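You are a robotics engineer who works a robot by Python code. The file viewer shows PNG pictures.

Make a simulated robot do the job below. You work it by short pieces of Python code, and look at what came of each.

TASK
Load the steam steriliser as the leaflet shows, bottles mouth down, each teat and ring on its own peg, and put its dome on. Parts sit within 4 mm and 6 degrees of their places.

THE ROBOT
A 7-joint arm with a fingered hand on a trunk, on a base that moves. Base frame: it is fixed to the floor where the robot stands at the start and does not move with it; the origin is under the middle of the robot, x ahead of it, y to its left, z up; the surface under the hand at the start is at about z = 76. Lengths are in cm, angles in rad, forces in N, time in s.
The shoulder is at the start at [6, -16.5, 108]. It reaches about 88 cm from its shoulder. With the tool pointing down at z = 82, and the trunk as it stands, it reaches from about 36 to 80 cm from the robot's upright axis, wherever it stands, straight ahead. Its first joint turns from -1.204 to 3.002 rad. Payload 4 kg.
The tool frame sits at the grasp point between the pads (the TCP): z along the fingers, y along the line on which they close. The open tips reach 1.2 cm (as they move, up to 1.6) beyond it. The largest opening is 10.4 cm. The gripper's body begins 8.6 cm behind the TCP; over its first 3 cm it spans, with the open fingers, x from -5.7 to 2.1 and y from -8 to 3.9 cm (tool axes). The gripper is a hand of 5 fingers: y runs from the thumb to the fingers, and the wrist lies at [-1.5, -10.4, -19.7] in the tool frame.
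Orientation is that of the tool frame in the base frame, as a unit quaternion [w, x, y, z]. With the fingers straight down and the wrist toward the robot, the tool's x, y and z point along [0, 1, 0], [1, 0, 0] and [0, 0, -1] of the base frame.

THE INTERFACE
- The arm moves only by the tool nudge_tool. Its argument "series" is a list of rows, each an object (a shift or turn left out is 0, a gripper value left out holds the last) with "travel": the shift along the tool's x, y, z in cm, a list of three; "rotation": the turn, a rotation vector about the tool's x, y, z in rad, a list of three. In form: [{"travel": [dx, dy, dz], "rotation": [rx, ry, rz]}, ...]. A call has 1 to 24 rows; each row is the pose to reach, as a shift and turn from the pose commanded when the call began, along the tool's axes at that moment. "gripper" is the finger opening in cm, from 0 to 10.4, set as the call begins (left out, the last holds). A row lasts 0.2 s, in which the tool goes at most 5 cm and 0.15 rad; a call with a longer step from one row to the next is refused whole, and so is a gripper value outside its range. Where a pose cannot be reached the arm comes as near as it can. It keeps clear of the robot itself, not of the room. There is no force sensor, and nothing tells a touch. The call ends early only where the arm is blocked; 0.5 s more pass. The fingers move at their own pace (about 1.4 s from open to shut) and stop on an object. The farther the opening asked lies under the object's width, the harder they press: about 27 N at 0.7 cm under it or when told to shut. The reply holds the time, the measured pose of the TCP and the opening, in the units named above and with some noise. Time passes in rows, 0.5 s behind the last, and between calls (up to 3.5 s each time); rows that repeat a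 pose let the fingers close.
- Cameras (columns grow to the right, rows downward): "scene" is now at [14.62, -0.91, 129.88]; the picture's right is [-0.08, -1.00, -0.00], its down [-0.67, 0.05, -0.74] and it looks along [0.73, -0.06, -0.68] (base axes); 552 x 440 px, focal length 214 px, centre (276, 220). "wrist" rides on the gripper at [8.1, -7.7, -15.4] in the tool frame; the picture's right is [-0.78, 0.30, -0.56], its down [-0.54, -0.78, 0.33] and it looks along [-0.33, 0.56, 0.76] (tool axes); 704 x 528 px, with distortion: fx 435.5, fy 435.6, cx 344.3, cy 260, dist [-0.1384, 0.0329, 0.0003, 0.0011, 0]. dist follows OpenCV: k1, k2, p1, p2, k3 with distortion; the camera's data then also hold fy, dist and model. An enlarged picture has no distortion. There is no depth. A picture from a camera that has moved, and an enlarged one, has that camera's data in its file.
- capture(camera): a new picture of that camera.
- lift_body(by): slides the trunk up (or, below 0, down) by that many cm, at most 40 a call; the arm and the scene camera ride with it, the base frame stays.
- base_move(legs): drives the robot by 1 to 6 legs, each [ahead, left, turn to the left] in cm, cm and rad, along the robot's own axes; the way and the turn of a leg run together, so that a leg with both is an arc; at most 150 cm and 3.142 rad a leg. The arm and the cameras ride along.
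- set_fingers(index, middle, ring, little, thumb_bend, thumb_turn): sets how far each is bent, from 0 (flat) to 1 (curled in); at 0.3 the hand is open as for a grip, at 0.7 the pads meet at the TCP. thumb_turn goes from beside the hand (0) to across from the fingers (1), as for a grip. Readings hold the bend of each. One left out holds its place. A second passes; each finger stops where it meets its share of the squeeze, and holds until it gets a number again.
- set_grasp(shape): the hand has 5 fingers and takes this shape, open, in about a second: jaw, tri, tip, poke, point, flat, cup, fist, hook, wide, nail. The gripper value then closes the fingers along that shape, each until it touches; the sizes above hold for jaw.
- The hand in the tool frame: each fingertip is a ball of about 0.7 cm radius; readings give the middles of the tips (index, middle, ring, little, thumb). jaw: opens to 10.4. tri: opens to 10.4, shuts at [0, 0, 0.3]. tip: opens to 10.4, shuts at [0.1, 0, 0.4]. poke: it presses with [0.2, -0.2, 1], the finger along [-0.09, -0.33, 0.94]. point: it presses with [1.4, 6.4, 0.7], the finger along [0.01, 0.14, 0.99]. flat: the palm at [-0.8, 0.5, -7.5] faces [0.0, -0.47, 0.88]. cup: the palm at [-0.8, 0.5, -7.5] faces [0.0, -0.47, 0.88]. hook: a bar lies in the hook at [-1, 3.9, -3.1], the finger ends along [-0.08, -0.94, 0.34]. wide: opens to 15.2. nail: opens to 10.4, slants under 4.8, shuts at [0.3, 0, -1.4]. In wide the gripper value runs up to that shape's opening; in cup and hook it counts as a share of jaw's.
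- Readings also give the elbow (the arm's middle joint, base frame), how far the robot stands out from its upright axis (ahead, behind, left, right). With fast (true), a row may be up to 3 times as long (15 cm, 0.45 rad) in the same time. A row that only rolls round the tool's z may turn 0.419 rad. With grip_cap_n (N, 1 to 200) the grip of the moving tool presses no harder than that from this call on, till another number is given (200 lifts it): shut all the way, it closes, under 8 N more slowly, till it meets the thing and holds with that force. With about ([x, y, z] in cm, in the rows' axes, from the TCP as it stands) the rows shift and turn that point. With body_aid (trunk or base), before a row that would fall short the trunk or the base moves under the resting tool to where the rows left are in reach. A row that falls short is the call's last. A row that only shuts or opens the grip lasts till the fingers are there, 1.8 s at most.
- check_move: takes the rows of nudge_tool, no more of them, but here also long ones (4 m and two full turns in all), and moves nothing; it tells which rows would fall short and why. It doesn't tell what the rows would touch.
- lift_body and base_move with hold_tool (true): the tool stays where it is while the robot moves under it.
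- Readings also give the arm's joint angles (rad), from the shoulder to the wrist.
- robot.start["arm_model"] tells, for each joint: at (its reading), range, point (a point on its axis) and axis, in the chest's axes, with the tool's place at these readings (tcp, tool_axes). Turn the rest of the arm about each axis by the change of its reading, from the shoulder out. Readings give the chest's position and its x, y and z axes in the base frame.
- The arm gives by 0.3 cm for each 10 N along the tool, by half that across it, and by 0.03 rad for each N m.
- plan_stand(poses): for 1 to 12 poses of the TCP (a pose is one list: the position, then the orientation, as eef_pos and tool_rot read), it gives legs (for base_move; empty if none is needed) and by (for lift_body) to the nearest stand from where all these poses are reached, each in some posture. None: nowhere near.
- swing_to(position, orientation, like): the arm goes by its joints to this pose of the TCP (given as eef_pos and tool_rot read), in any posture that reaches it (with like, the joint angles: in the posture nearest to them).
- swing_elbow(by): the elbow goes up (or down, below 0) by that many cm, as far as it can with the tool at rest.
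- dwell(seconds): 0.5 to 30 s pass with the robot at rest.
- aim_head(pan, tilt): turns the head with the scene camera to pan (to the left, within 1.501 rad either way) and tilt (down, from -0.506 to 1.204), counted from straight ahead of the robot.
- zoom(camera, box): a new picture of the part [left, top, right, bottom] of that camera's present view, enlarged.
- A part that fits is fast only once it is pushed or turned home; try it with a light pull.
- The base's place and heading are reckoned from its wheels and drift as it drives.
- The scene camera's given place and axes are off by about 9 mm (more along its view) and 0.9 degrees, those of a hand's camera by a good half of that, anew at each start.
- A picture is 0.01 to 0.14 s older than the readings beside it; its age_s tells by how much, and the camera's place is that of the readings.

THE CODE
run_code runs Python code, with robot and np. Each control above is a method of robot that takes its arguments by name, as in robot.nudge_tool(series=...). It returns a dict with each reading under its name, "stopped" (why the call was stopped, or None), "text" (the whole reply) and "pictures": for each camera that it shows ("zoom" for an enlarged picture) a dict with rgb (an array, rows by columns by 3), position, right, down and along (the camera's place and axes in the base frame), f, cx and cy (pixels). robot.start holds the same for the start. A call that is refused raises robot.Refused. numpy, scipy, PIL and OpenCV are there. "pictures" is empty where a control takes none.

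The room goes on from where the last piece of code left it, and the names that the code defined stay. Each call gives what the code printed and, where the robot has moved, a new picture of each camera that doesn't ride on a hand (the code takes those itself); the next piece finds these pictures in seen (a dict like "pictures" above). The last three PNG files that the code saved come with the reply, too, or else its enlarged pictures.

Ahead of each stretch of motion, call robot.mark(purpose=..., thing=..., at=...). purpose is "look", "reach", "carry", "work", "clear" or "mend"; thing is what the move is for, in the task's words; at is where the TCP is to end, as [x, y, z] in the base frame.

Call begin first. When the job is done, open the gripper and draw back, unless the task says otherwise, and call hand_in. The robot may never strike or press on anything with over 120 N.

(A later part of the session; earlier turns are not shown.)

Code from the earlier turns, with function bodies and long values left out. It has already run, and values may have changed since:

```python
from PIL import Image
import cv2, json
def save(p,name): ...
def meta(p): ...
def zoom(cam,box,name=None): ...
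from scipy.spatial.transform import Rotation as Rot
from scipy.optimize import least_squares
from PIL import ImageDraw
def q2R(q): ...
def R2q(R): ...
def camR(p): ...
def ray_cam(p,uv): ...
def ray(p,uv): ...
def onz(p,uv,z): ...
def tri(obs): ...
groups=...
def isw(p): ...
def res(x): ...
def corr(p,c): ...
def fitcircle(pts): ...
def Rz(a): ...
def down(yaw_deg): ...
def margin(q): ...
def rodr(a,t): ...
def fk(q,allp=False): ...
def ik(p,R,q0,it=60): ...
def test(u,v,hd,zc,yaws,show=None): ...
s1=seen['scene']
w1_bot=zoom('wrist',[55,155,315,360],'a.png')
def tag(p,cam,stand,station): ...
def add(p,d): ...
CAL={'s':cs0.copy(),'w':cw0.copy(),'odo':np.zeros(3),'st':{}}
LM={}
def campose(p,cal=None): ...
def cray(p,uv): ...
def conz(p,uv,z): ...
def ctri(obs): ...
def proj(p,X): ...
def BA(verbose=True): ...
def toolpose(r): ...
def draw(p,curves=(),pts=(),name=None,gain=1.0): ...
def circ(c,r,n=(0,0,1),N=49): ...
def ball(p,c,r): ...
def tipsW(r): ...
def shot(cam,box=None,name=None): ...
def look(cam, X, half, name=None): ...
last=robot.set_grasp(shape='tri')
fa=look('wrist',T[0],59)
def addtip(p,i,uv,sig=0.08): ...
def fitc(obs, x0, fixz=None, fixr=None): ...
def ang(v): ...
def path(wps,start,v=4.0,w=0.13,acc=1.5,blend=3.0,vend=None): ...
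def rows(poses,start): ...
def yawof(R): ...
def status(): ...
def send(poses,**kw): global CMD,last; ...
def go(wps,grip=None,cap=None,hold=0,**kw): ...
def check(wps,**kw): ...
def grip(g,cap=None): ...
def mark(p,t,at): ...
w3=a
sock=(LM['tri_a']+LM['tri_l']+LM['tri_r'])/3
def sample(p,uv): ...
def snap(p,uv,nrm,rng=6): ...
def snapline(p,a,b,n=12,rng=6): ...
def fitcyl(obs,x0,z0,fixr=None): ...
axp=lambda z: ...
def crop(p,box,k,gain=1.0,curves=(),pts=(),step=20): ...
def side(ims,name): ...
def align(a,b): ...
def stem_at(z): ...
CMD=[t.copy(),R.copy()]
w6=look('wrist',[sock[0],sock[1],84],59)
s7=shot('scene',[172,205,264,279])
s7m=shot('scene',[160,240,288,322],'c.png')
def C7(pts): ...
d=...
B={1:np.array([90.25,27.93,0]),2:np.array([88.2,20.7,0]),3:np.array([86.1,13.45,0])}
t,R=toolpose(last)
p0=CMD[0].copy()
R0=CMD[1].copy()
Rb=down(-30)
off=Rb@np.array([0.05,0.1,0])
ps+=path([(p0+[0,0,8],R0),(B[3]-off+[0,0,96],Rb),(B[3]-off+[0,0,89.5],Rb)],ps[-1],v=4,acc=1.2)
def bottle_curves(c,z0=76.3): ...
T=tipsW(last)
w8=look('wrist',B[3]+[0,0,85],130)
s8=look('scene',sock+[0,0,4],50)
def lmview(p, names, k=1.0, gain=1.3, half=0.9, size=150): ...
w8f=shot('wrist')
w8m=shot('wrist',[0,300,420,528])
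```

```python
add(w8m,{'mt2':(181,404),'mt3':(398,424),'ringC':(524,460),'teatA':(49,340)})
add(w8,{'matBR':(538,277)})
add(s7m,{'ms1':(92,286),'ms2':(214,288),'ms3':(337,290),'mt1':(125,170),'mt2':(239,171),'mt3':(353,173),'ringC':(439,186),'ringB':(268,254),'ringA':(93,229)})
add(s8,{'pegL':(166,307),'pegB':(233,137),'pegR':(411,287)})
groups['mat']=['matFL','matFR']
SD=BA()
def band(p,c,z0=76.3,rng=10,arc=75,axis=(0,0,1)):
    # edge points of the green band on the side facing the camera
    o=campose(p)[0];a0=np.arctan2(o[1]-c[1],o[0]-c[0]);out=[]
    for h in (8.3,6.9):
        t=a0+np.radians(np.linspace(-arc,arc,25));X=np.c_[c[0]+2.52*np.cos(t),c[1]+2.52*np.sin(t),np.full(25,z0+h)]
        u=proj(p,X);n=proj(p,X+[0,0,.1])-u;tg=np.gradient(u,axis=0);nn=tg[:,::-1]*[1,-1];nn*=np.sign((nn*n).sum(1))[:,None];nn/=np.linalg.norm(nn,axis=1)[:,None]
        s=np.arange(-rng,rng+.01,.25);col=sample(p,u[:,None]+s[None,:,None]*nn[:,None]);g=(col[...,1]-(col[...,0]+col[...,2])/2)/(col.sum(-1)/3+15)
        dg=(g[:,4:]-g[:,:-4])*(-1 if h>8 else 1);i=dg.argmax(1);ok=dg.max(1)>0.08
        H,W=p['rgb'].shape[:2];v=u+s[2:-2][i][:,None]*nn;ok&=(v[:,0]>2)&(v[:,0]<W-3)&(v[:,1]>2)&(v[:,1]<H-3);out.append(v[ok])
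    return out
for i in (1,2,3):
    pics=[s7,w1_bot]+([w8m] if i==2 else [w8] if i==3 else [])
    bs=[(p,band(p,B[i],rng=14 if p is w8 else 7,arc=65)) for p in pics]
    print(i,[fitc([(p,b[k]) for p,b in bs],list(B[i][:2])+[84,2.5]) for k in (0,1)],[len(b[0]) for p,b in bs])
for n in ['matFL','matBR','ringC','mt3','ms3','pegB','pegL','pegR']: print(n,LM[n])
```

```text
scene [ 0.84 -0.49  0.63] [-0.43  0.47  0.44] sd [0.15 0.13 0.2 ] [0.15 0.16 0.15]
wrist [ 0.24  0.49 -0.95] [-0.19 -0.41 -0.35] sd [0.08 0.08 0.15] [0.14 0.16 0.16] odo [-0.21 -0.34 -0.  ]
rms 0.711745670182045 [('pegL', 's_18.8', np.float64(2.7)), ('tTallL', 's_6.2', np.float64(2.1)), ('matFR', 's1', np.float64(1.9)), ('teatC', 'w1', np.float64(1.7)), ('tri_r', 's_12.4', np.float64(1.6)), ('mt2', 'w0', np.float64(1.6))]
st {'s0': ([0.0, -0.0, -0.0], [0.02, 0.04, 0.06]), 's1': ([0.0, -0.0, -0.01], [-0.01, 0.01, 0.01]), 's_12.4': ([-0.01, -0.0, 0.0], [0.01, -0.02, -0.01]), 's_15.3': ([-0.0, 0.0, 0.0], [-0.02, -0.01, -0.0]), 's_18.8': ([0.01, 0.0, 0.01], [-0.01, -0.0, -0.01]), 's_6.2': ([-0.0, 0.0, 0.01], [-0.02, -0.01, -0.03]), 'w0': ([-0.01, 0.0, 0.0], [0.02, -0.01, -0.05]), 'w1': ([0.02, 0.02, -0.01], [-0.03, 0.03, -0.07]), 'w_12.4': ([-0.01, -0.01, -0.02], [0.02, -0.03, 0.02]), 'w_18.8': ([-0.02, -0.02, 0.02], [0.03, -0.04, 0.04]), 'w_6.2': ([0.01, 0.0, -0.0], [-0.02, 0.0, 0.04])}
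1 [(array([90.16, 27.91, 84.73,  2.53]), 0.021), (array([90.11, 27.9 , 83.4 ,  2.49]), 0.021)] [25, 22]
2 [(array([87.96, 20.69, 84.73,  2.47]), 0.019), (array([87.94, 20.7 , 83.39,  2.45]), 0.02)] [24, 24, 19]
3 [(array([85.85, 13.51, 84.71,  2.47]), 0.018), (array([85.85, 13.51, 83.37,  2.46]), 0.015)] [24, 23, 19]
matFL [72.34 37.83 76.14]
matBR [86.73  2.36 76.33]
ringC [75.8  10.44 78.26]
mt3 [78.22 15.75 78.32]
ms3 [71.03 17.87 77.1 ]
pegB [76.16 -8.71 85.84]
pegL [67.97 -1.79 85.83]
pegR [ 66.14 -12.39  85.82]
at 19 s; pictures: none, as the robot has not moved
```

```python
B={1:np.array([90.1,27.9,0]),2:np.array([87.95,20.7,0]),3:np.array([85.85,13.51,0])};Z0=76.4
t,R=toolpose(last);CMD=[(CMD[0]+t)/2,R]
go([(B[3]-off+[0,0,85.1],Rb)],v=2,acc=.8,grip=6.6)
grip(0,cap=12)
w9=look('wrist',B[3]+[0,0,82],130);T=tipsW(last);draw(w9,bottle_curves(B[3],Z0)+[(ball(w9,t,.7),'lime') for t in T[[0,1,4]]],name='a.png',gain=1.5)
s9=look('scene',B[3]+[0,0,82],46);draw(s9,bottle_curves(B[3],Z0),name='b.png')
```

```text
t=20.1 tcp [85.98 13.64 85.06] yaw -29.9 zaxis [-0.001, -0.003, -1.0] err [ 0.24  0.12 -0.04] open 6.76 q [ 1.46  0.3  -1.51  1.66 -2.33  1.67 -1.49] stopped None
t=21.6 tcp [85.97 13.63 85.05] yaw -29.9 zaxis [-0.001, -0.003, -1.0] err [ 0.23  0.11 -0.05] open 4.23 q [ 1.46  0.3  -1.51  1.66 -2.33  1.67 -1.49] stopped None
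tips [[0.9, 2.62, 0.45], [-0.95, 2.65, 0.46], [-2.52, -0.7, -5.8], [-3.57, -0.81, -6.22], [0.02, -3.1, 0.29]]
at 22 s; pictures: scene, a.png, b.png
```

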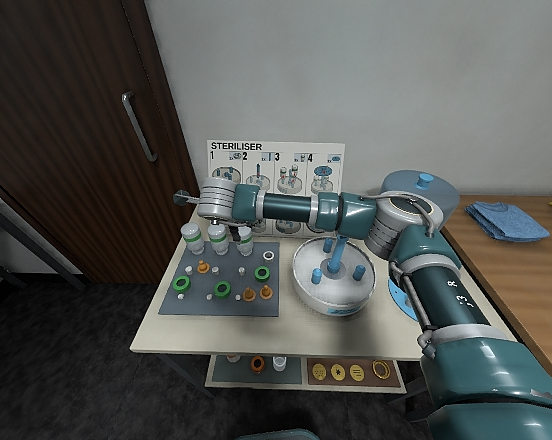

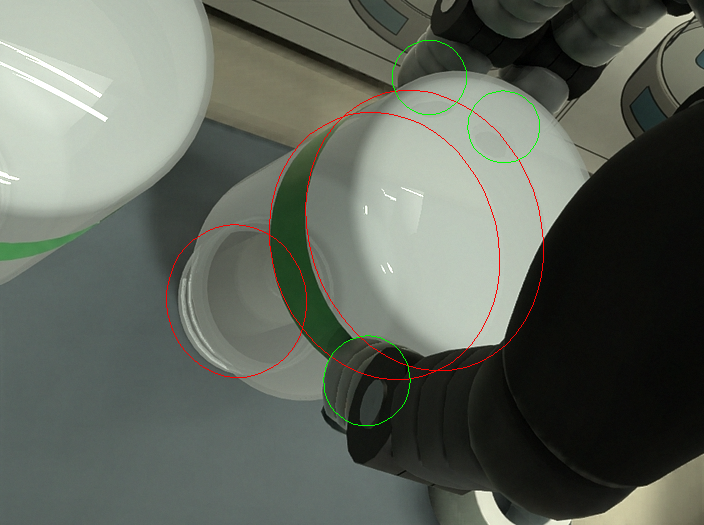

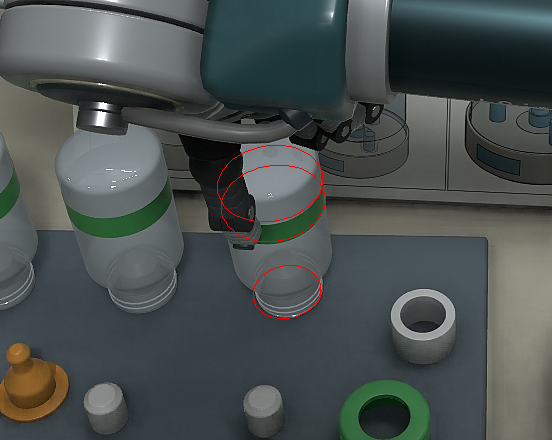

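```python
def hold_ref(X):
    t,R=toolpose(last);return R.T@(np.array(X,float)-t),R.T@np.array([0,0,1.])
refT,axT=hold_ref(B[3]+[0,0,Z0]);print(refT,axT)
def upright(yaw):
    R=down(yaw);return align(R@axT,[0,0,1])@R
def at(X,R): return np.array(X,float)-R@refT
peg=LM['pegB'].copy();Rp=upright(-60)
t,R=toolpose(last);CMD=[t.copy(),R.copy()]
wp=[(t+[0,0,11.5],None),(at([81,-2,88],upright(-50)),upright(-50)),(at([peg[0],peg[1],88],Rp),Rp),(at([peg[0],peg[1],86.5],Rp),Rp)]
check(wp)
mark('carry','bottle',at([peg[0],peg[1],81.4],Rp))
go(wp,v=3.5,acc=.8)
def held_curves():
    t,R=toolpose(last);m=t+R@refT;a=R@axT;return [circ(m+8.3*a,2.5,a),circ(m+6.95*a,2.48,a),circ(m,1.7,a)]
def pegcurves(peg): return [(circ(peg,0.42),'lime'),(circ([peg[0],peg[1],81.42],1.08),'lime'),(circ([peg[0],peg[1],85.2],1.08),'lime')]
t,R=toolpose(last);print('mouth',t+R@refT,R@axT,last['fingertips'])
wa=look('wrist',peg+[0,0,3],120);sa=look('scene',peg+[0,0,2.5],46)
draw(wa,held_curves()+pegcurves(peg),name='a.png',gain=1.3);crop(sa,(130,60,430,380),2.6,1.1,held_curves()+pegcurves(peg)).save('b.png')
```

```text
[-0.14 -0.05  8.65] [-0.  0. -1.]
12 every row is in reach
fingertips at the last pose, as now bent (base frame): [[78.1, -10.5, 94.6], [76.6, -11.5, 94.6], [73.6, -9.4, 100.7], [72.5, -9.9, 101.3], [74.5, -6.1, 94.7]]
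t=25.0 tcp [76.12 -8.71 95.04] yaw -60.0 zaxis [0.001, 0.004, -1.0] err [-0.21 -0.04 -0.11] open 4.01 q [ 1.85  0.84 -1.69  1.98 -1.97  1.83 -1.22] stopped None
mouth [75.98 -8.7  86.39] [-0.   -0.01  1.  ] [[0.84, 2.54, 0.4], [-0.88, 2.63, 0.4], [-2.5, -0.51, -6.43], [-3.6, -0.57, -7.12], [0.02, -3.1, 0.29]]
at 25 s; pictures: scene, a.png, b.png
```

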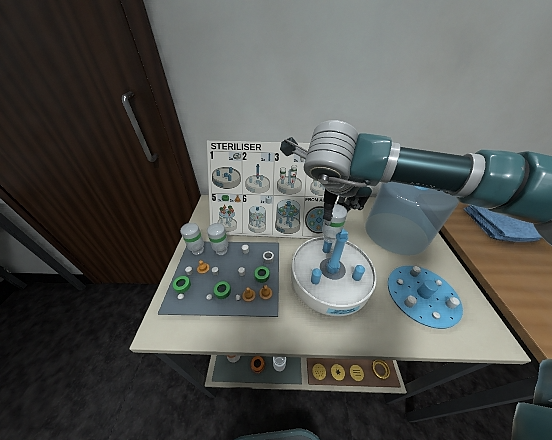

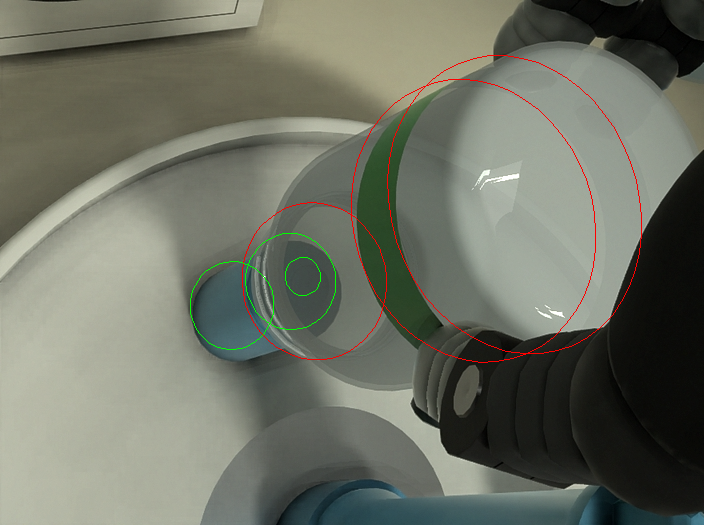

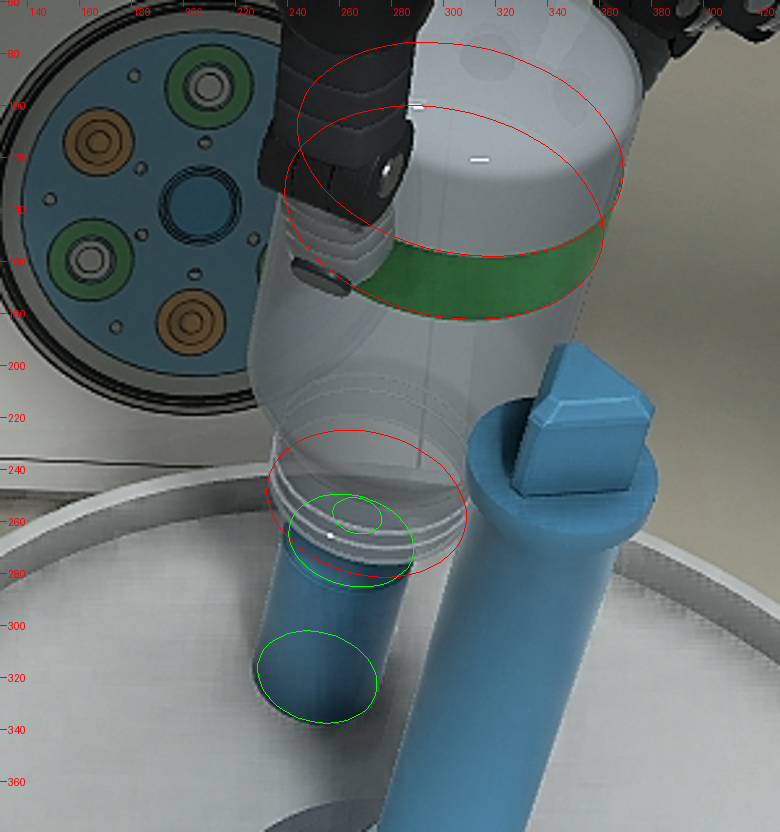

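```python
t,R=toolpose(last);CMD=[t.copy(),R.copy()]
go([(t+[0.03,0.03,-5.1],None)],v=1.4,acc=.6)
t,R=toolpose(last);print('mouth',t+R@refT,last['fingertips'])
wa=look('wrist',peg+[0,0,0],120);sa=look('scene',peg+[0,0,0],46)
draw(wa,held_curves()+pegcurves(peg),name='a.png',gain=1.3);crop(sa,(130,60,430,380),2.6,1.1,held_curves()+pegcurves(peg)).save('b.png')
```

```text
t=26.7 tcp [76.19 -8.73 90.07] yaw -59.9 zaxis [0.001, 0.002, -1.0] err [ 0.04 -0.05  0.13] open 4.01 q [ 1.77  0.85 -1.76  2.   -2.06  1.76 -1.16] stopped None
mouth [76.06 -8.74 81.42] [[0.84, 2.54, 0.4], [-0.88, 2.63, 0.4], [-2.5, -0.51, -6.43], [-3.6, -0.57, -7.12], [0.02, -3.1, 0.29]]
at 27 s; pictures: scene, a.png, b.png
```

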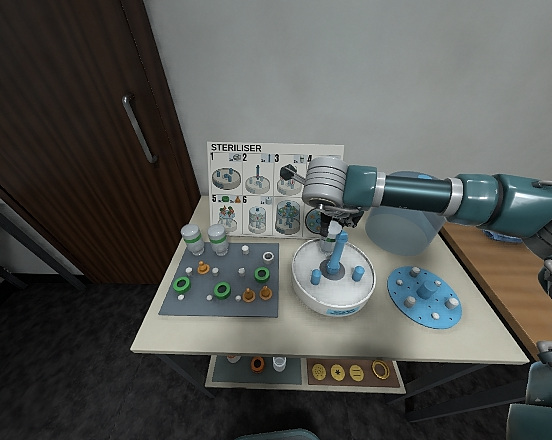

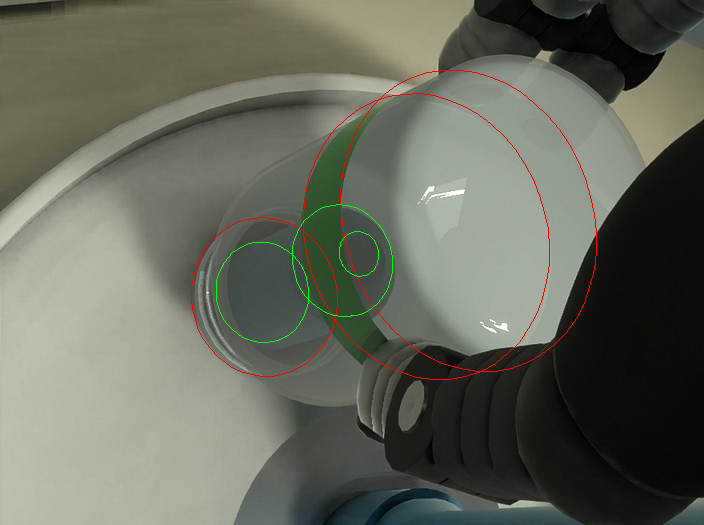

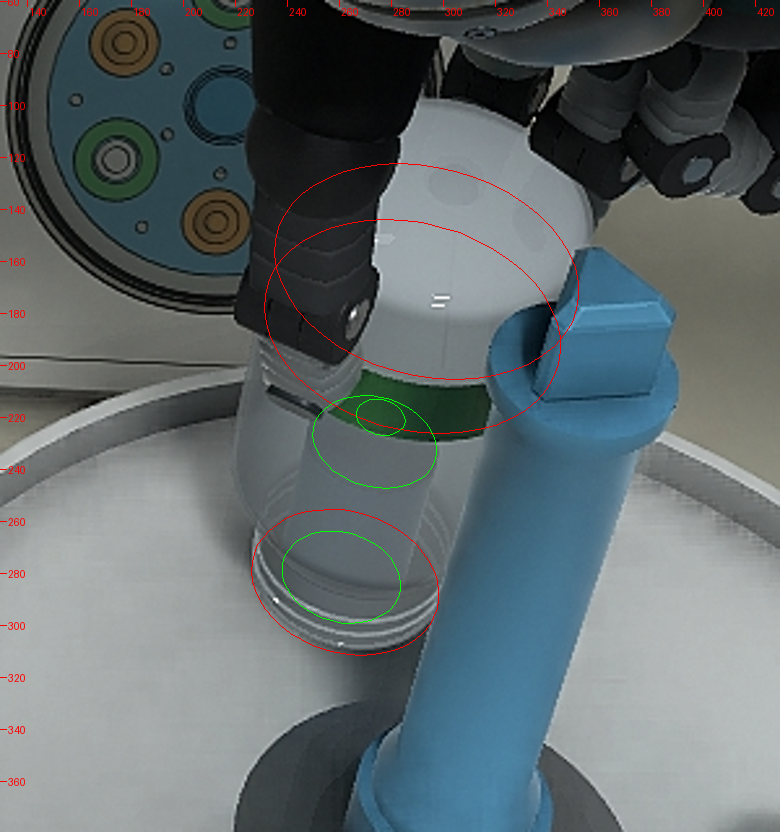

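```python
cp=[];cr=[]
for p in (fa,w3,w6,w9,wa):
    t_,R_=toolpose(p['r']);cp.append(R_.T@(p['position']-t_));cr.append(R_.T@camR(p))
CAMP=np.mean(cp,0);CAMR=Rot.from_matrix(np.array(cr)).mean().as_matrix();print(np.array(cp),CAMP)
def pictool(p):
    R=camR(p)@CAMR.T;return p['position']-R@CAMP,R
def release_to(wps,g,n=2,up=0.1,**kw):
    p0,R0=CMD[0].copy(),CMD[1].copy()
    ps=[(p0+[0,0,up*(i+1)/n],R0) for i in range(n)]
    ps+=path(wps,ps[-1],**kw);return ps
p0=CMD[0].copy();R0=CMD[1].copy()
Rb=down(-25);off=Rb@np.array([0.0,0.0,0])
mark('clear','bottle',p0+[0,0,5])
send([(p0+[0,0,.05],R0),(p0+[0,0,.1],R0),(p0+[0,0,.6],R0),(p0+[0,0,2],R0),(p0+[0,0,4],R0)],gripper=6.8)
wp=[(p0+[0,0,7],R0),(B[2]+[0,0,94],Rb),(B[2]+[0,0,85.1],Rb)]
check(wp)
mark('reach','bottle',B[2]+[0,0,85.1])
go(wp,v=4,acc=1.2,blend=4)
w9=look('wrist',B[2]+[0,0,82],130);T=tipsW(last);draw(w9,bottle_curves(B[2],Z0)+[(ball(w9,t,.7),'lime') for t in T[[0,1,4]]],name='a.png',gain=1.5)
print('pic tool',pictool(w9)[0],[fitc([(w9,b)],list(B[2][:2])+[z,2.48],fixz=z,fixr=2.48) for b,z in zip(band(w9,B[2],Z0,rng=14,arc=50),(84.72,83.38))])
s9=look('scene',sock+[2,0,4],50);draw(s9,bottle_curves(LM['pegB'],81.42),name='b.png')
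```

```text
[[  8.15  -7.83 -15.46]
 [  8.15  -7.64 -15.43]
 [  8.12  -7.78 -15.34]
 [  8.04  -7.86 -15.47]
 [  8.03  -7.82 -15.42]] [  8.1   -7.79 -15.42]
t=29.2 tcp [75.91 -8.6  94.01] yaw -59.9 zaxis [0.001, 0.002, -1.0] err [-0.24  0.08  0.07] open 6.85 q [ 1.83  0.84 -1.71  2.   -1.99  1.81 -1.2 ] stopped None
14 every row is in reach
fingertips at the last pose, as now bent (base frame): [[92.1, 19.7, 84.6], [91.3, 18.1, 84.6], [86.3, 18.7, 90.6], [85.7, 17.7, 91.2], [84.2, 22.4, 84.7]]
t=32.4 tcp [87.77 20.6  84.91] yaw -25.2 zaxis [0.001, -0.002, -1.0] err [-0.18 -0.1  -0.19] open 6.85 q [ 1.64  0.1  -1.76  1.48 -2.14  1.47 -1.42] stopped None
pic tool [87.71 20.6  84.84] [(array([88.06, 20.66, 84.72,  2.48]), 0.005), (array([88.06, 20.66, 83.38,  2.48]), 0.003)]
at 32 s; pictures: scene, a.png, b.png
```

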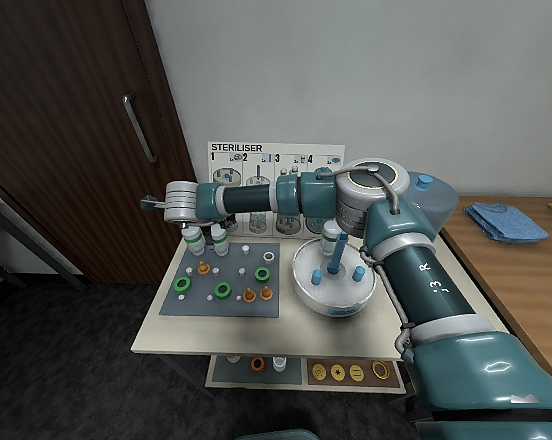

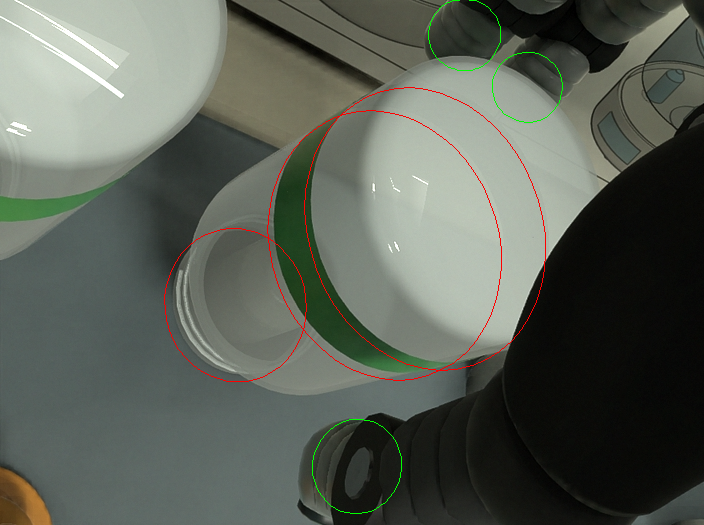

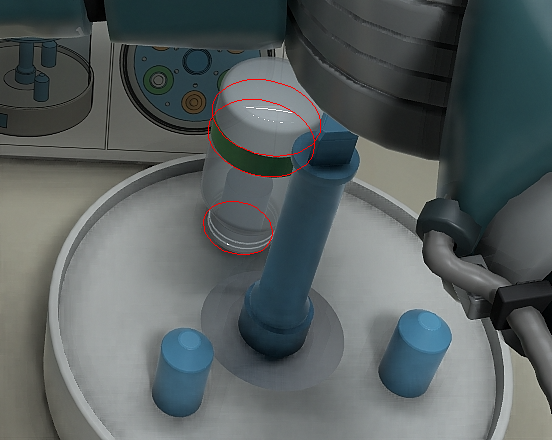

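```python
B[2]=np.array([88.05,20.67,0])
p=CMD[0]+[0.2,0.07,0.1]
send([(p,CMD[1])]*4,gripper=0.0,grip_cap_n=12.0);print(last['fingertips'])
w9=look('wrist',B[2]+[0,0,82],130);T=tipsW(last);draw(w9,bottle_curves(B[2],Z0)+[(ball(w9,t,.7),'lime') for t in T[[0,1,4]]],name='a.png',gain=1.5)
print('pic tool',pictool(w9)[0],[fitc([(w9,b)],list(B[2][:2])+[z,2.48],fixz=z,fixr=2.48) for b,z in zip(band(w9,B[2],Z0,rng=14,arc=50),(84.72,83.38))])
```

```text
t=33.7 tcp [87.93 20.71 85.09] yaw -25.2 zaxis [0.001, -0.002, -1.0] err [-0.22 -0.06 -0.11] open 4.32 q [ 1.64  0.09 -1.76  1.47 -2.14  1.47 -1.43] stopped None
[[0.91, 2.6, 0.38], [-0.87, 2.64, 0.43], [-2.46, -0.72, -5.56], [-3.56, -0.76, -6.17], [0.02, -3.27, 0.31]]
pic tool [87.89 20.76 85.03] [(array([87.66, 20.88, 84.72,  2.48]), 0.004), (array([87.67, 20.87, 83.38,  2.48]), 0.002)]
at 34 s; pictures: scene, a.png
```

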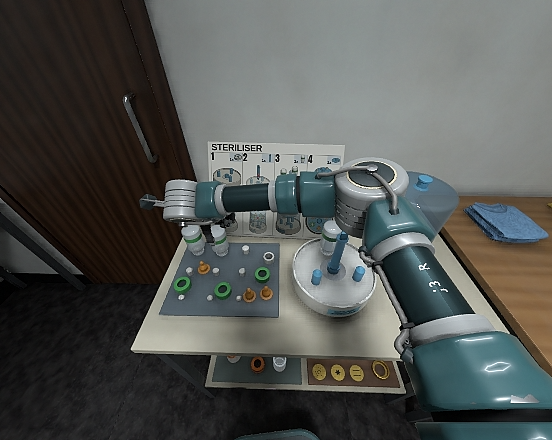

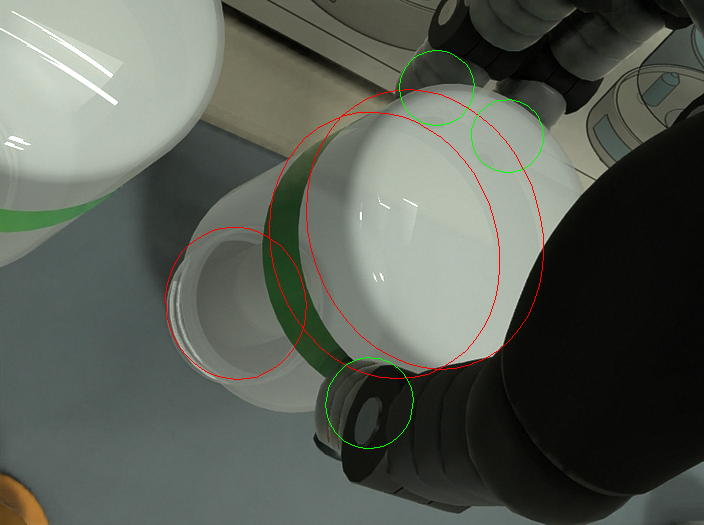

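```python
t,R=pictool(w9);refT=R.T@(np.array([87.75,20.83,Z0])-t);axT=R.T@np.array([-0.008,0.004,1]);print(refT,axT)
peg=LM['pegR'].copy();Rp=upright(-32)
t,R=toolpose(last);CMD=[t.copy(),R.copy()]
wp=[(t+[0,0,11.5],None),(at([63,-2,88],Rp),Rp),(at([63,-10,88],Rp),Rp),(at([peg[0],peg[1],87.5],Rp),Rp),(at([peg[0],peg[1],86.5],Rp),Rp)]
check(wp)
mark('carry','bottle',at([peg[0],peg[1],81.4],Rp))
go(wp,v=3.5,acc=.8)
def held_curves(p):
    t,R=pictool(p);m=t+R@refT;a=R@axT;return [circ(m+8.3*a,2.5,a),circ(m+6.95*a,2.48,a),circ(m,1.62,a)]
wa=look('wrist',peg+[0,0,3],120);sa=look('scene',peg+[0,0,2.5],46)
t,R=pictool(wa);print('mouth',t+R@refT,R@axT,last['fingertips'],peg)
draw(wa,held_curves(wa)+pegcurves(peg),name='a.png',gain=1.3);crop(sa,(130,60,430,380),2.6,1.1,held_curves(wa)+pegcurves(peg)).save('b.png')
```

```text
[ 0.04 -0.19  8.63] [-0.   -0.01 -1.  ]
17 every row is in reach
fingertips at the last pose, as now bent (base frame): [[69.3, -13.2, 94.8], [68.4, -14.7, 94.8], [64.7, -14.3, 100.8], [64.1, -15.2, 101.4], [63.8, -10.8, 94.9]]
t=38.3 tcp [ 66.54 -12.94  95.12] yaw -32.0 zaxis [-0.008, 0.002, -1.0] err [ 0.2  -0.42 -0.01] open 4.0 q [ 1.82  1.32 -1.58  2.34 -2.    1.59 -1.77] stopped None
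mouth [ 66.23 -12.72  86.62] [ 0. -0.  1.] [[0.97, 2.47, 0.44], [-0.92, 2.49, 0.44], [-2.57, -0.54, -6.48], [-3.65, -0.46, -6.96], [-0.06, -3.29, 0.32]] [ 66.14 -12.39  85.82]
at 38 s; pictures: scene, a.png, b.png
```

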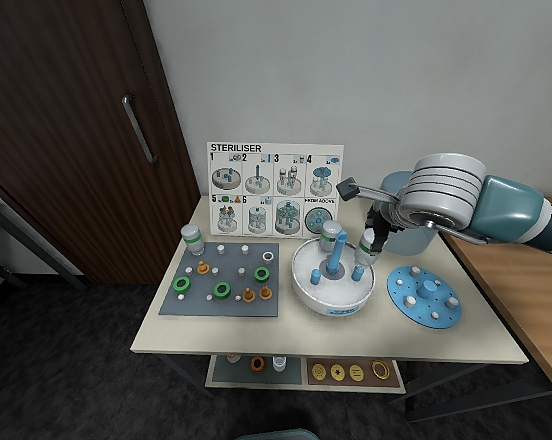

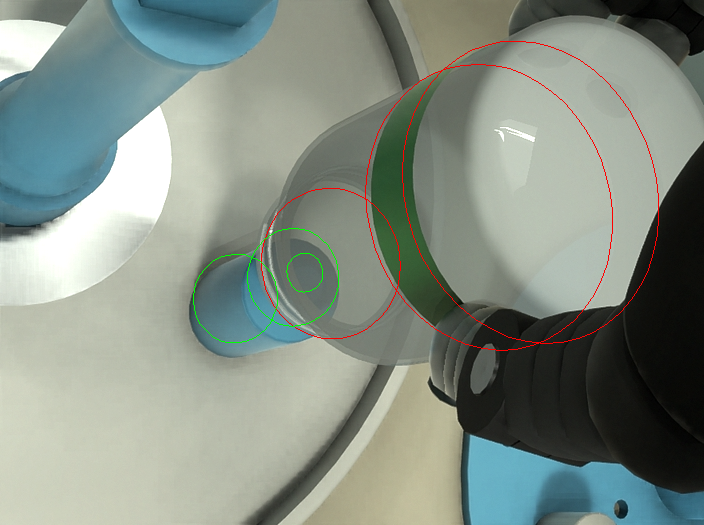

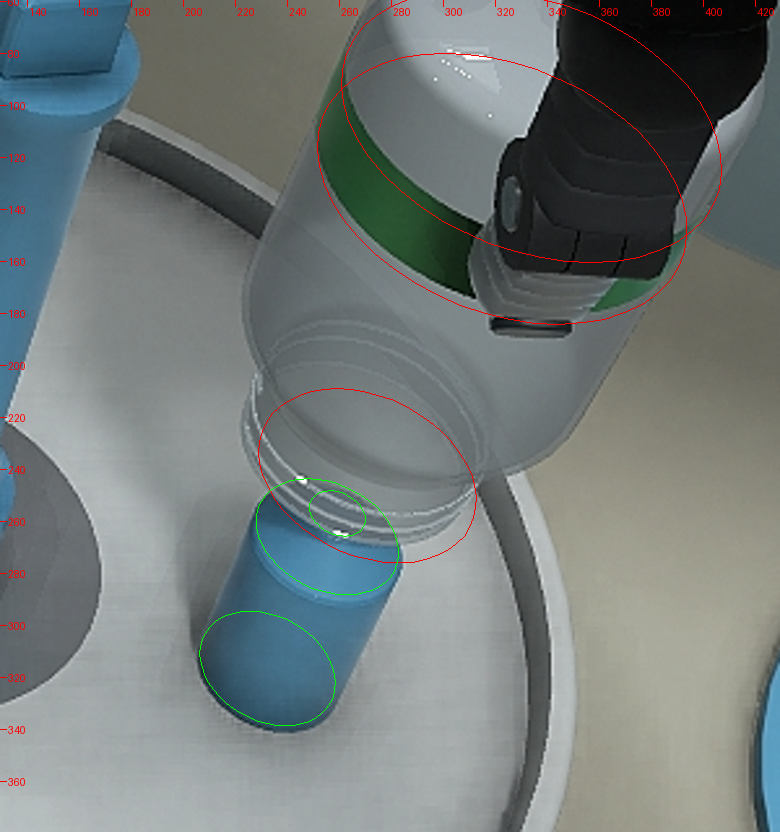

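```python
wa=look('wrist',peg+[0,0,1],80);sa=look('scene',peg+[0,0,2.5],46)
t,R=pictool(wa);print('tool',t,'mouth',t+R@refT,R@axT,wa['age_s'])
draw(wa,held_curves(wa)+pegcurves(peg),name='a.png',gain=1.3);crop(sa,(190,160,350,350),4.6,1.1,held_curves(wa)+pegcurves(peg)).save('b.png')
```

```text
tool [ 66.43 -12.86  95.25] mouth [ 66.23 -12.72  86.62] [ 0. -0.  1.] 0.023
at 38 s; pictures: a.png, b.png
```

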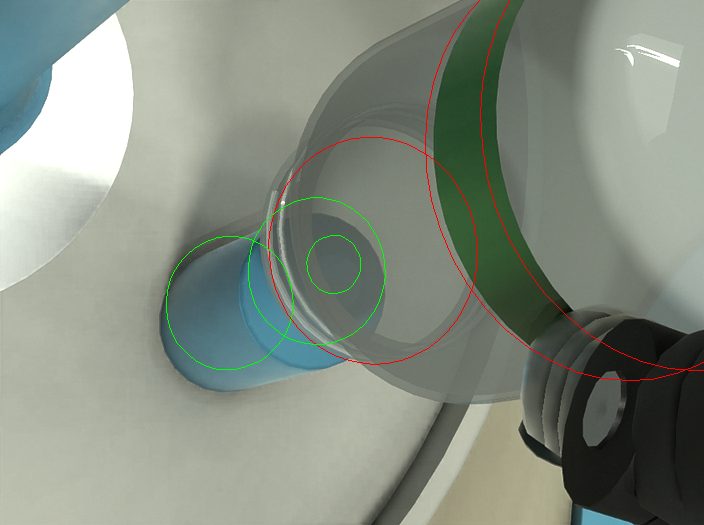

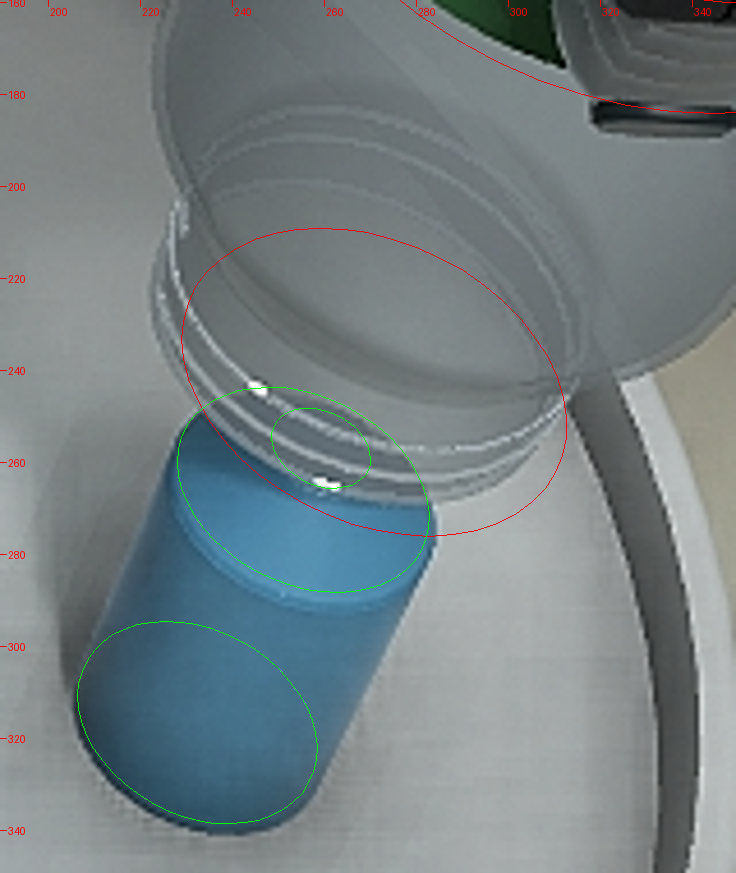

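```python
def snapcirc(p,c,r,a0=None,arc=180,n=30,rng=8,axis=(0,0,1),minc=6):
    o=campose(p)[0]
    if a0 is None: a0=np.degrees(np.arctan2(o[1]-c[1],o[0]-c[0]))
    t=np.radians(a0+np.linspace(-arc,arc,n));Q=align([0,0,1],axis)
    e=np.c_[np.cos(t),np.sin(t),0*t]@Q.T;X=np.array(c)+r*e;u=proj(p,X);tg=proj(p,X+.01*np.cross(Q[:,2],e))-u
    v,g=snap(p,u,tg[:,::-1]*[1,-1],rng);H,W=p['rgb'].shape[:2];ok=(g>minc)&(v[:,0]>2)&(v[:,0]<W-3)&(v[:,1]>2)&(v[:,1]<H-3)
    return v[ok]
def anchor(p,items,sp=0.15,sr=0.005):
    # correct this stop's camera pose from known circles [(centre,r,edge pixels)] or points [(X,None,uv)]
    def f(x):
        CAL['st'][p['st']]=x;r=[x[:3]/sp,x[3:]/sr]
        for q,c,rad,us in items:
            if rad is None: r.append((conz(q,us,c[2])-c)[:2]/.03)
            else:
                P=np.array([conz(q,u,c[2]) for u in us]);r.append((np.linalg.norm(P[:,:2]-c[:2],axis=1)-rad)/.02/np.sqrt(len(us)/6))
        return np.concatenate(r)
    s=least_squares(f,np.zeros(6),loss='soft_l1',x_scale=[1,1,1,.03,.03,.03]);CAL['st'][p['st']]=s.x;print('anchor',s.x[:3],np.degrees(s.x[3:]),'rms',round(float(np.sqrt((s.fun[6:]**2).mean())),2))
FZ=81.42
pb=np.array([peg[0],peg[1],FZ])
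sp=snapcirc(sa,pb,1.1,arc=80,rng=5);print('peg foot scene',fitc([(sa,sp)],list(pb)+[1.1],fixz=FZ))
anchor(wa,[(wa,pb,1.11,[(160,320),(170,358),(195,382),(228,391),(166,280)]),(wa,np.array([peg[0],peg[1],85.2]),1.11,[(239,290),(252,335),(280,361),(312,368),(384,285),(360,232),(320,213)])])
t,R=pictool(wa);m=t+R@refT
wb=look('wrist',m+[0,0,7.5],90)
bs=[(p,band(p,m+[0.1,0.1,0],m[2]+.1,rng=16 if p is wb else 8,arc=50)) for p in (wb,sa)]
print([fitc([(p,b[k]) for p,b in bs],list(m[:2])+[94,2.5],fixr=2.48) for k in (0,1)])
for z in (86.5,86.7,86.9): print(z,fitc([(sa,[(222,222),(228,240),(245,257),(262,265),(282,269),(297,265),(306,256)])],list(m)+[1.7],fixz=z,fixr=1.72))
```

```text
peg foot scene (array([ 66.07, -12.35,  81.42,   1.14]), 0.025)
anchor [ 0.06 -0.18  0.36] [ 0.03 -0.17 -0.02] rms 1.63
[(array([63.59, -9.87, 99.07,  2.48]), 0.004), (array([ 66.27, -12.7 ,  93.82,   2.48]), 0.016)]
86.5 (array([ 66.75, -12.89,  86.5 ,   1.72]), 0.025)
86.7 (array([ 66.65, -12.77,  86.7 ,   1.72]), 0.024)
86.9 (array([ 66.54, -12.64,  86.9 ,   1.72]), 0.024)
at 38 s; pictures: 142_zoom.png
```

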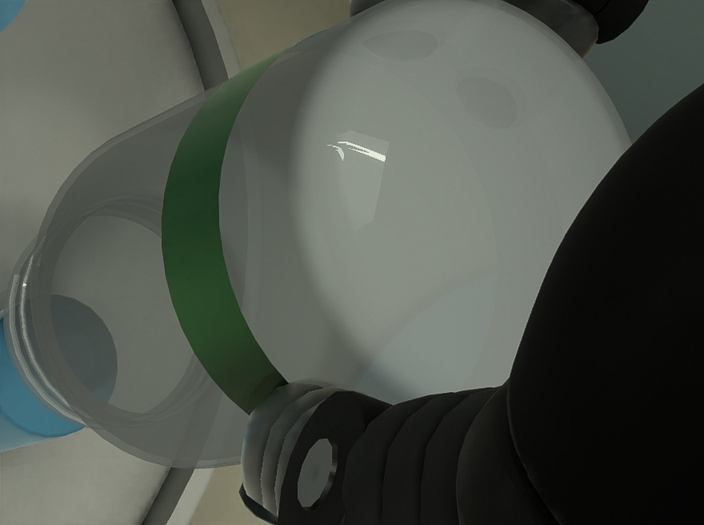

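```python
CAL['st'].pop(wa['st'])
def corrected(m_now,ax_now,m_goal):
    # new commanded pose that takes the held point m_now to m_goal and its axis upright
    Q=align(ax_now,[0,0,1]);return np.array(m_goal)+Q@(CMD[0]-np.array(m_now)),Q@CMD[1]
t,R=toolpose(last)
m_now=np.array([peg[0]+.45,peg[1]-.33,86.8]);ax=np.array([-0.03,0,1])
p1,R1=corrected(m_now,ax,[peg[0],peg[1],86.3]);p2,_=corrected(m_now,ax,[peg[0],peg[1],FZ-0.08])
refT=R.T@(m_now-t);axT=R.T@ax
go([(p1,R1),(p2,R1)],v=1.4,acc=.5,blend=.3)
wa=look('wrist',peg+[0,0,0],120);sa=look('scene',peg+[0,0,0],46)
cv=bottle_curves(peg,FZ)[:2]+[circ([peg[0],peg[1],FZ],1.72)]
draw(wa,cv+pegcurves(peg),name='a.png',gain=1.3);crop(sa,(130,60,430,380),2.6,1.1,cv+pegcurves(peg)).save('b.png')
```

```text
t=40.0 tcp [ 66.53 -12.3   89.85] yaw -32.0 zaxis [-0.038, 0.006, -0.999] err [ 0.39 -0.11  0.18] open 4.05 q [ 1.76  1.3  -1.7   2.36 -2.11  1.51 -1.7 ] stopped None
at 40 s; pictures: scene, a.png, b.png
```

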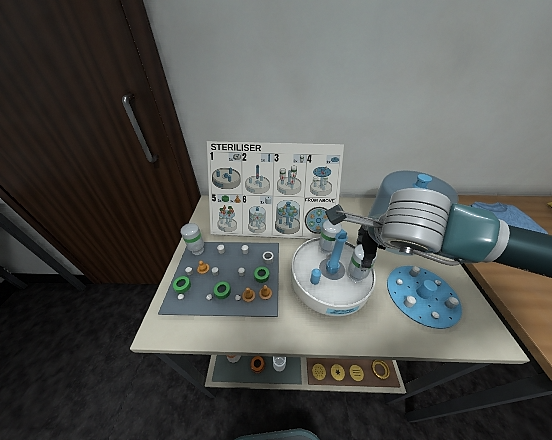

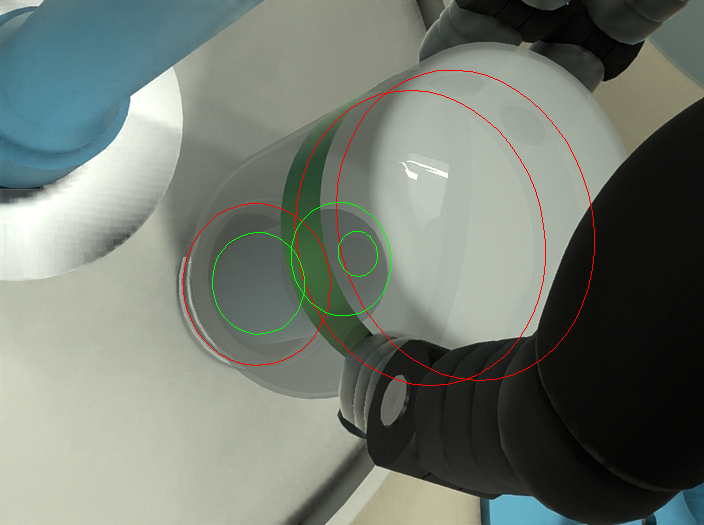

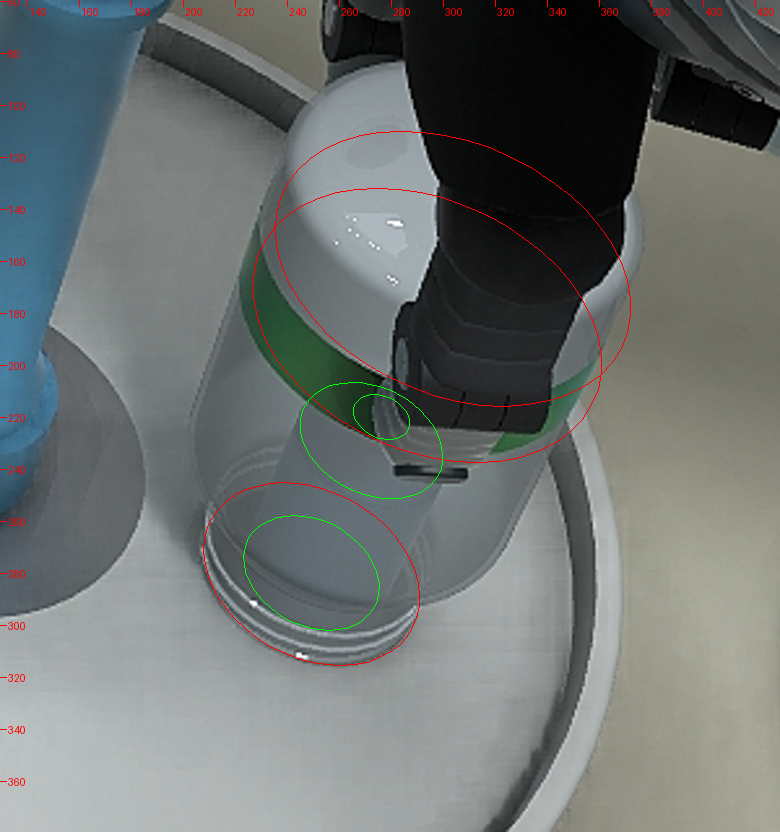

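```python
p0=CMD[0].copy();R0=CMD[1].copy()
Rb=down(5);off=Rb@np.array([0.0,-0.2,0])
mark('clear','bottle',p0+[0,0,8])
send([(p0+[0,0,.1],R0),(p0+[0,0,.2],R0),(p0+[0,0,.7],R0),(p0+[0,0,2.2],R0),(p0+[0,0,4.5],R0)],gripper=6.8)
CMD=list(toolpose(last))
wp=[(p0+[0,0,11],None),(B[1]-off+[-6,-10,99],down(-3)),(B[1]-off+[0,0,93],Rb),(B[1]-off+[0,0,85.1],Rb)]
check(wp)
mark('reach','bottle',B[1]+[0,0,85.1])
go(wp,v=4.2,acc=1.2,blend=3)
w9=look('wrist',B[1]+[0,0,82],130);T=tipsW(last);draw(w9,bottle_curves(B[1],Z0)+[(ball(w9,t,.7),'lime') for t in T[[0,1,4]]],name='a.png',gain=1.5)
fb_=[fitc([(w9,b)],list(B[1][:2])+[z,2.48],fixz=z,fixr=2.48) for b,z in zip(band(w9,B[1],Z0,rng=14,arc=50),(84.72,83.38))]
t,R=pictool(w9);print('pic tool',t,fb_,'in tool',R.T@(fb_[0][0][:3]-t))
s9=look('scene',sock+[0,0,4],50);draw(s9,bottle_curves(LM['pegB'],81.42)+bottle_curves(LM['pegR'],81.42),name='b.png')
```

```text
t=42.4 tcp [ 66.39 -12.25  94.28] yaw -32.0 zaxis [-0.038, 0.006, -0.999] err [ 0.25 -0.06  0.11] open 6.79 q [ 1.84  1.29 -1.62  2.34 -1.98  1.59 -1.75] stopped None
18 every row is in reach
fingertips at the last pose, as now bent (base frame): [[94.4, 29.1, 84.4], [94.5, 27.3, 84.4], [89.9, 25.3, 90.3], [89.9, 24.2, 91.0], [86.2, 27.5, 84.5]]
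t=46.6 tcp [90.49 27.92 84.73] yaw 4.6 zaxis [-0.005, -0.006, -1.0] err [ 0.19  0.   -0.37] open 6.79 q [ 1.59  0.02 -1.71  1.32 -2.12  1.16 -1.94] stopped None
pic tool [90.46 27.9  84.63] [(array([90.2 , 27.8 , 84.72,  2.48]), 0.006), (array([90.2 , 27.81, 83.38,  2.48]), 0.004)] in tool [-0.08 -0.27 -0.09]
at 47 s; pictures: scene, a.png, b.png
```

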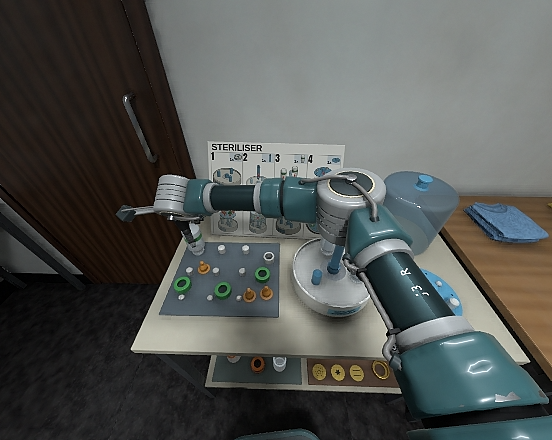

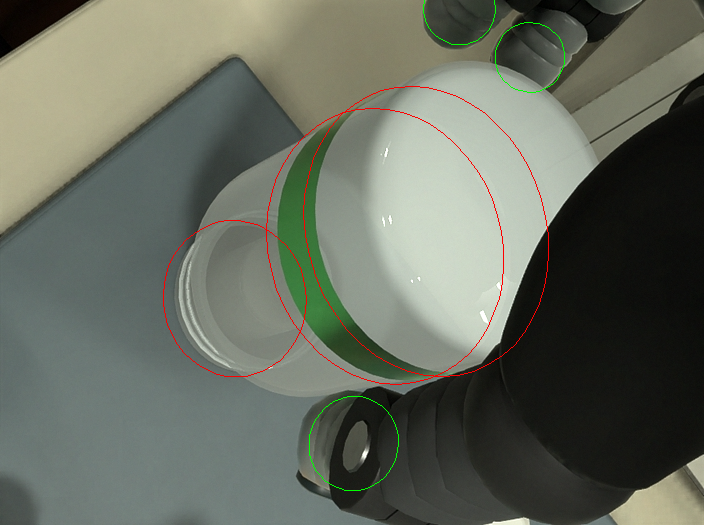

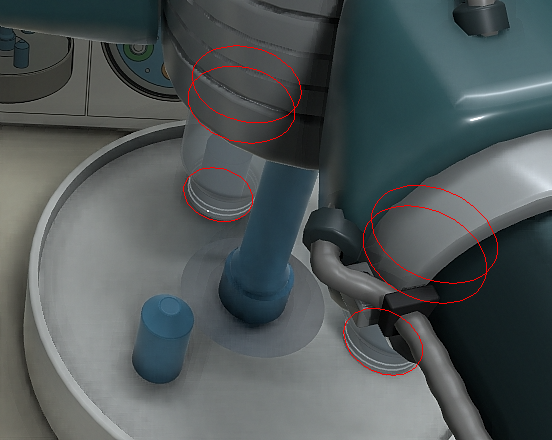

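```python
grip(0,cap=12)
w9=look('wrist',B[1]+[0,0,82],130);T=tipsW(last);draw(w9,bottle_curves(B[1],Z0)+[(ball(w9,t,.7),'lime') for t in T[[0,1,4]]],name='a.png',gain=1.5)
fb2=[fitc([(w9,b)],list(B[1][:2])+[z,2.48],fixz=z,fixr=2.48) for b,z in zip(band(w9,B[1],Z0,rng=14,arc=50),(84.72,83.38))]
t,R=pictool(w9);print('pic tool',t,fb2,'in tool',R.T@(fb2[0][0][:3]-t),last['elbow'])
refT=R.T@(np.r_[fb2[0][0][:2],Z0]-t);axT=R.T@np.array([0,0,1.])
peg=LM['pegL'].copy()
t,R=toolpose(last);CMD=[t.copy(),R.copy()]
for y in (25,30,35,40):
    Rp=upright(y)
    wp=[(t+[0,0,11.8],None),(at([peg[0]+1,peg[1]+5,88],Rp),Rp),(at([peg[0],peg[1],87.5],Rp),Rp),(at([peg[0],peg[1],81.4],Rp),Rp)]
    check(wp)
```

```text
t=48.2 tcp [90.37 27.97 84.72] yaw 4.9 zaxis [-0.004, -0.004, -1.0] err [ 0.07  0.05 -0.38] open 4.18 q [ 1.59  0.02 -1.71  1.32 -2.12  1.16 -1.95] stopped None
tips [[0.83, 2.62, 0.44], [-0.88, 2.78, 0.39], [-2.52, -0.71, -5.79], [-3.61, -0.81, -6.44], [0.07, -3.0, 0.27]]
pic tool [90.44 27.95 84.85] [(array([90.42, 27.82, 84.72,  2.48]), 0.004), (array([90.34, 27.79, 83.38,  2.48]), 0.003)] in tool [-0.13 -0.03  0.13] [64.39, -1.91, 108.74]
17 every row is in reach
fingertips at the last pose, as now bent (base frame): [[69.9, 0.2, 89.5], [70.7, -1.4, 89.5], [68.3, -4.3, 95.7], [68.7, -5.3, 96.3], [65.2, -3.0, 89.6]]
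17 every row is in reach
fingertips at the last pose, as now bent (base frame): [[69.7, 0.3, 89.5], [70.7, -1.2, 89.5], [68.5, -4.2, 95.7], [69.0, -5.2, 96.3], [65.3, -3.3, 89.6]]
17 every row is in reach
fingertips at the last pose, as now bent (base frame): [[69.5, 0.5, 89.5], [70.6, -1.0, 89.5], [68.7, -4.2, 95.7], [69.3, -5.1, 96.3], [65.4, -3.5, 89.6]]
17 every row is in reach
fingertips at the last pose, as now bent (base frame): [[69.3, 0.6, 89.5], [70.5, -0.7, 89.5], [68.9, -4.1, 95.7], [69.6, -5.0, 96.3], [65.6, -3.7, 89.6]]
at 48 s; pictures: scene, a.png
```

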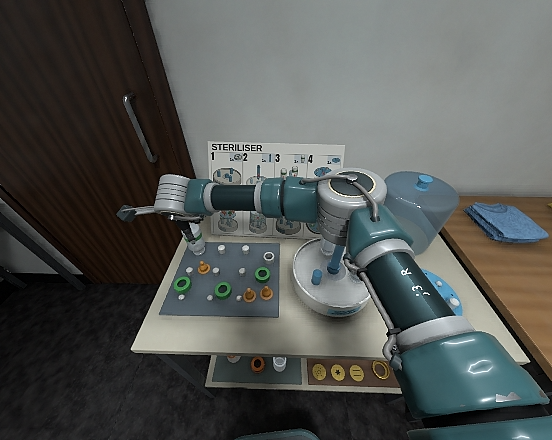

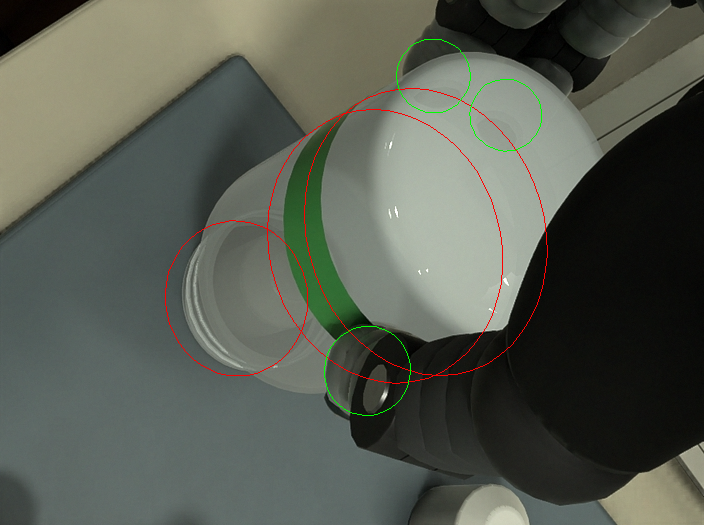

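```python
Rp=upright(34)
wp=[(t+[0,0,11.8],None),(at([peg[0]+2,peg[1]+5,88],Rp),Rp),(at([peg[0],peg[1],87.8],Rp),Rp),(at([peg[0],peg[1],86.5],Rp),Rp)]
mark('carry','bottle',at([peg[0],peg[1],81.4],Rp))
go(wp,v=3.5,acc=.8)
wa=look('wrist',peg+[0,0,1],80);sa=look('scene',peg+[0,0,2.5],46)
t,R=pictool(wa);print('tool',t,'mouth',t+R@refT,R@axT,peg)
draw(wa,held_curves(wa)+pegcurves(peg),name='a.png',gain=1.3);crop(sa,(170,60,400,370),2.9,1.1,held_curves(wa)+pegcurves(peg)).save('b.png')
```

```text
t=52.5 tcp [67.8  -1.81 94.88] yaw 33.8 zaxis [0.001, -0.012, -1.0] err [-0.12 -0.15 -0.07] open 4.01 q [ 1.67  1.24 -1.44  2.25 -1.58  1.11 -2.86] stopped None
tool [67.69 -1.68 94.85] mouth [67.74 -1.86 86.4 ] [-0.    0.01  1.  ] [67.97 -1.79 85.83]
at 52 s; pictures: scene, a.png, b.png
```

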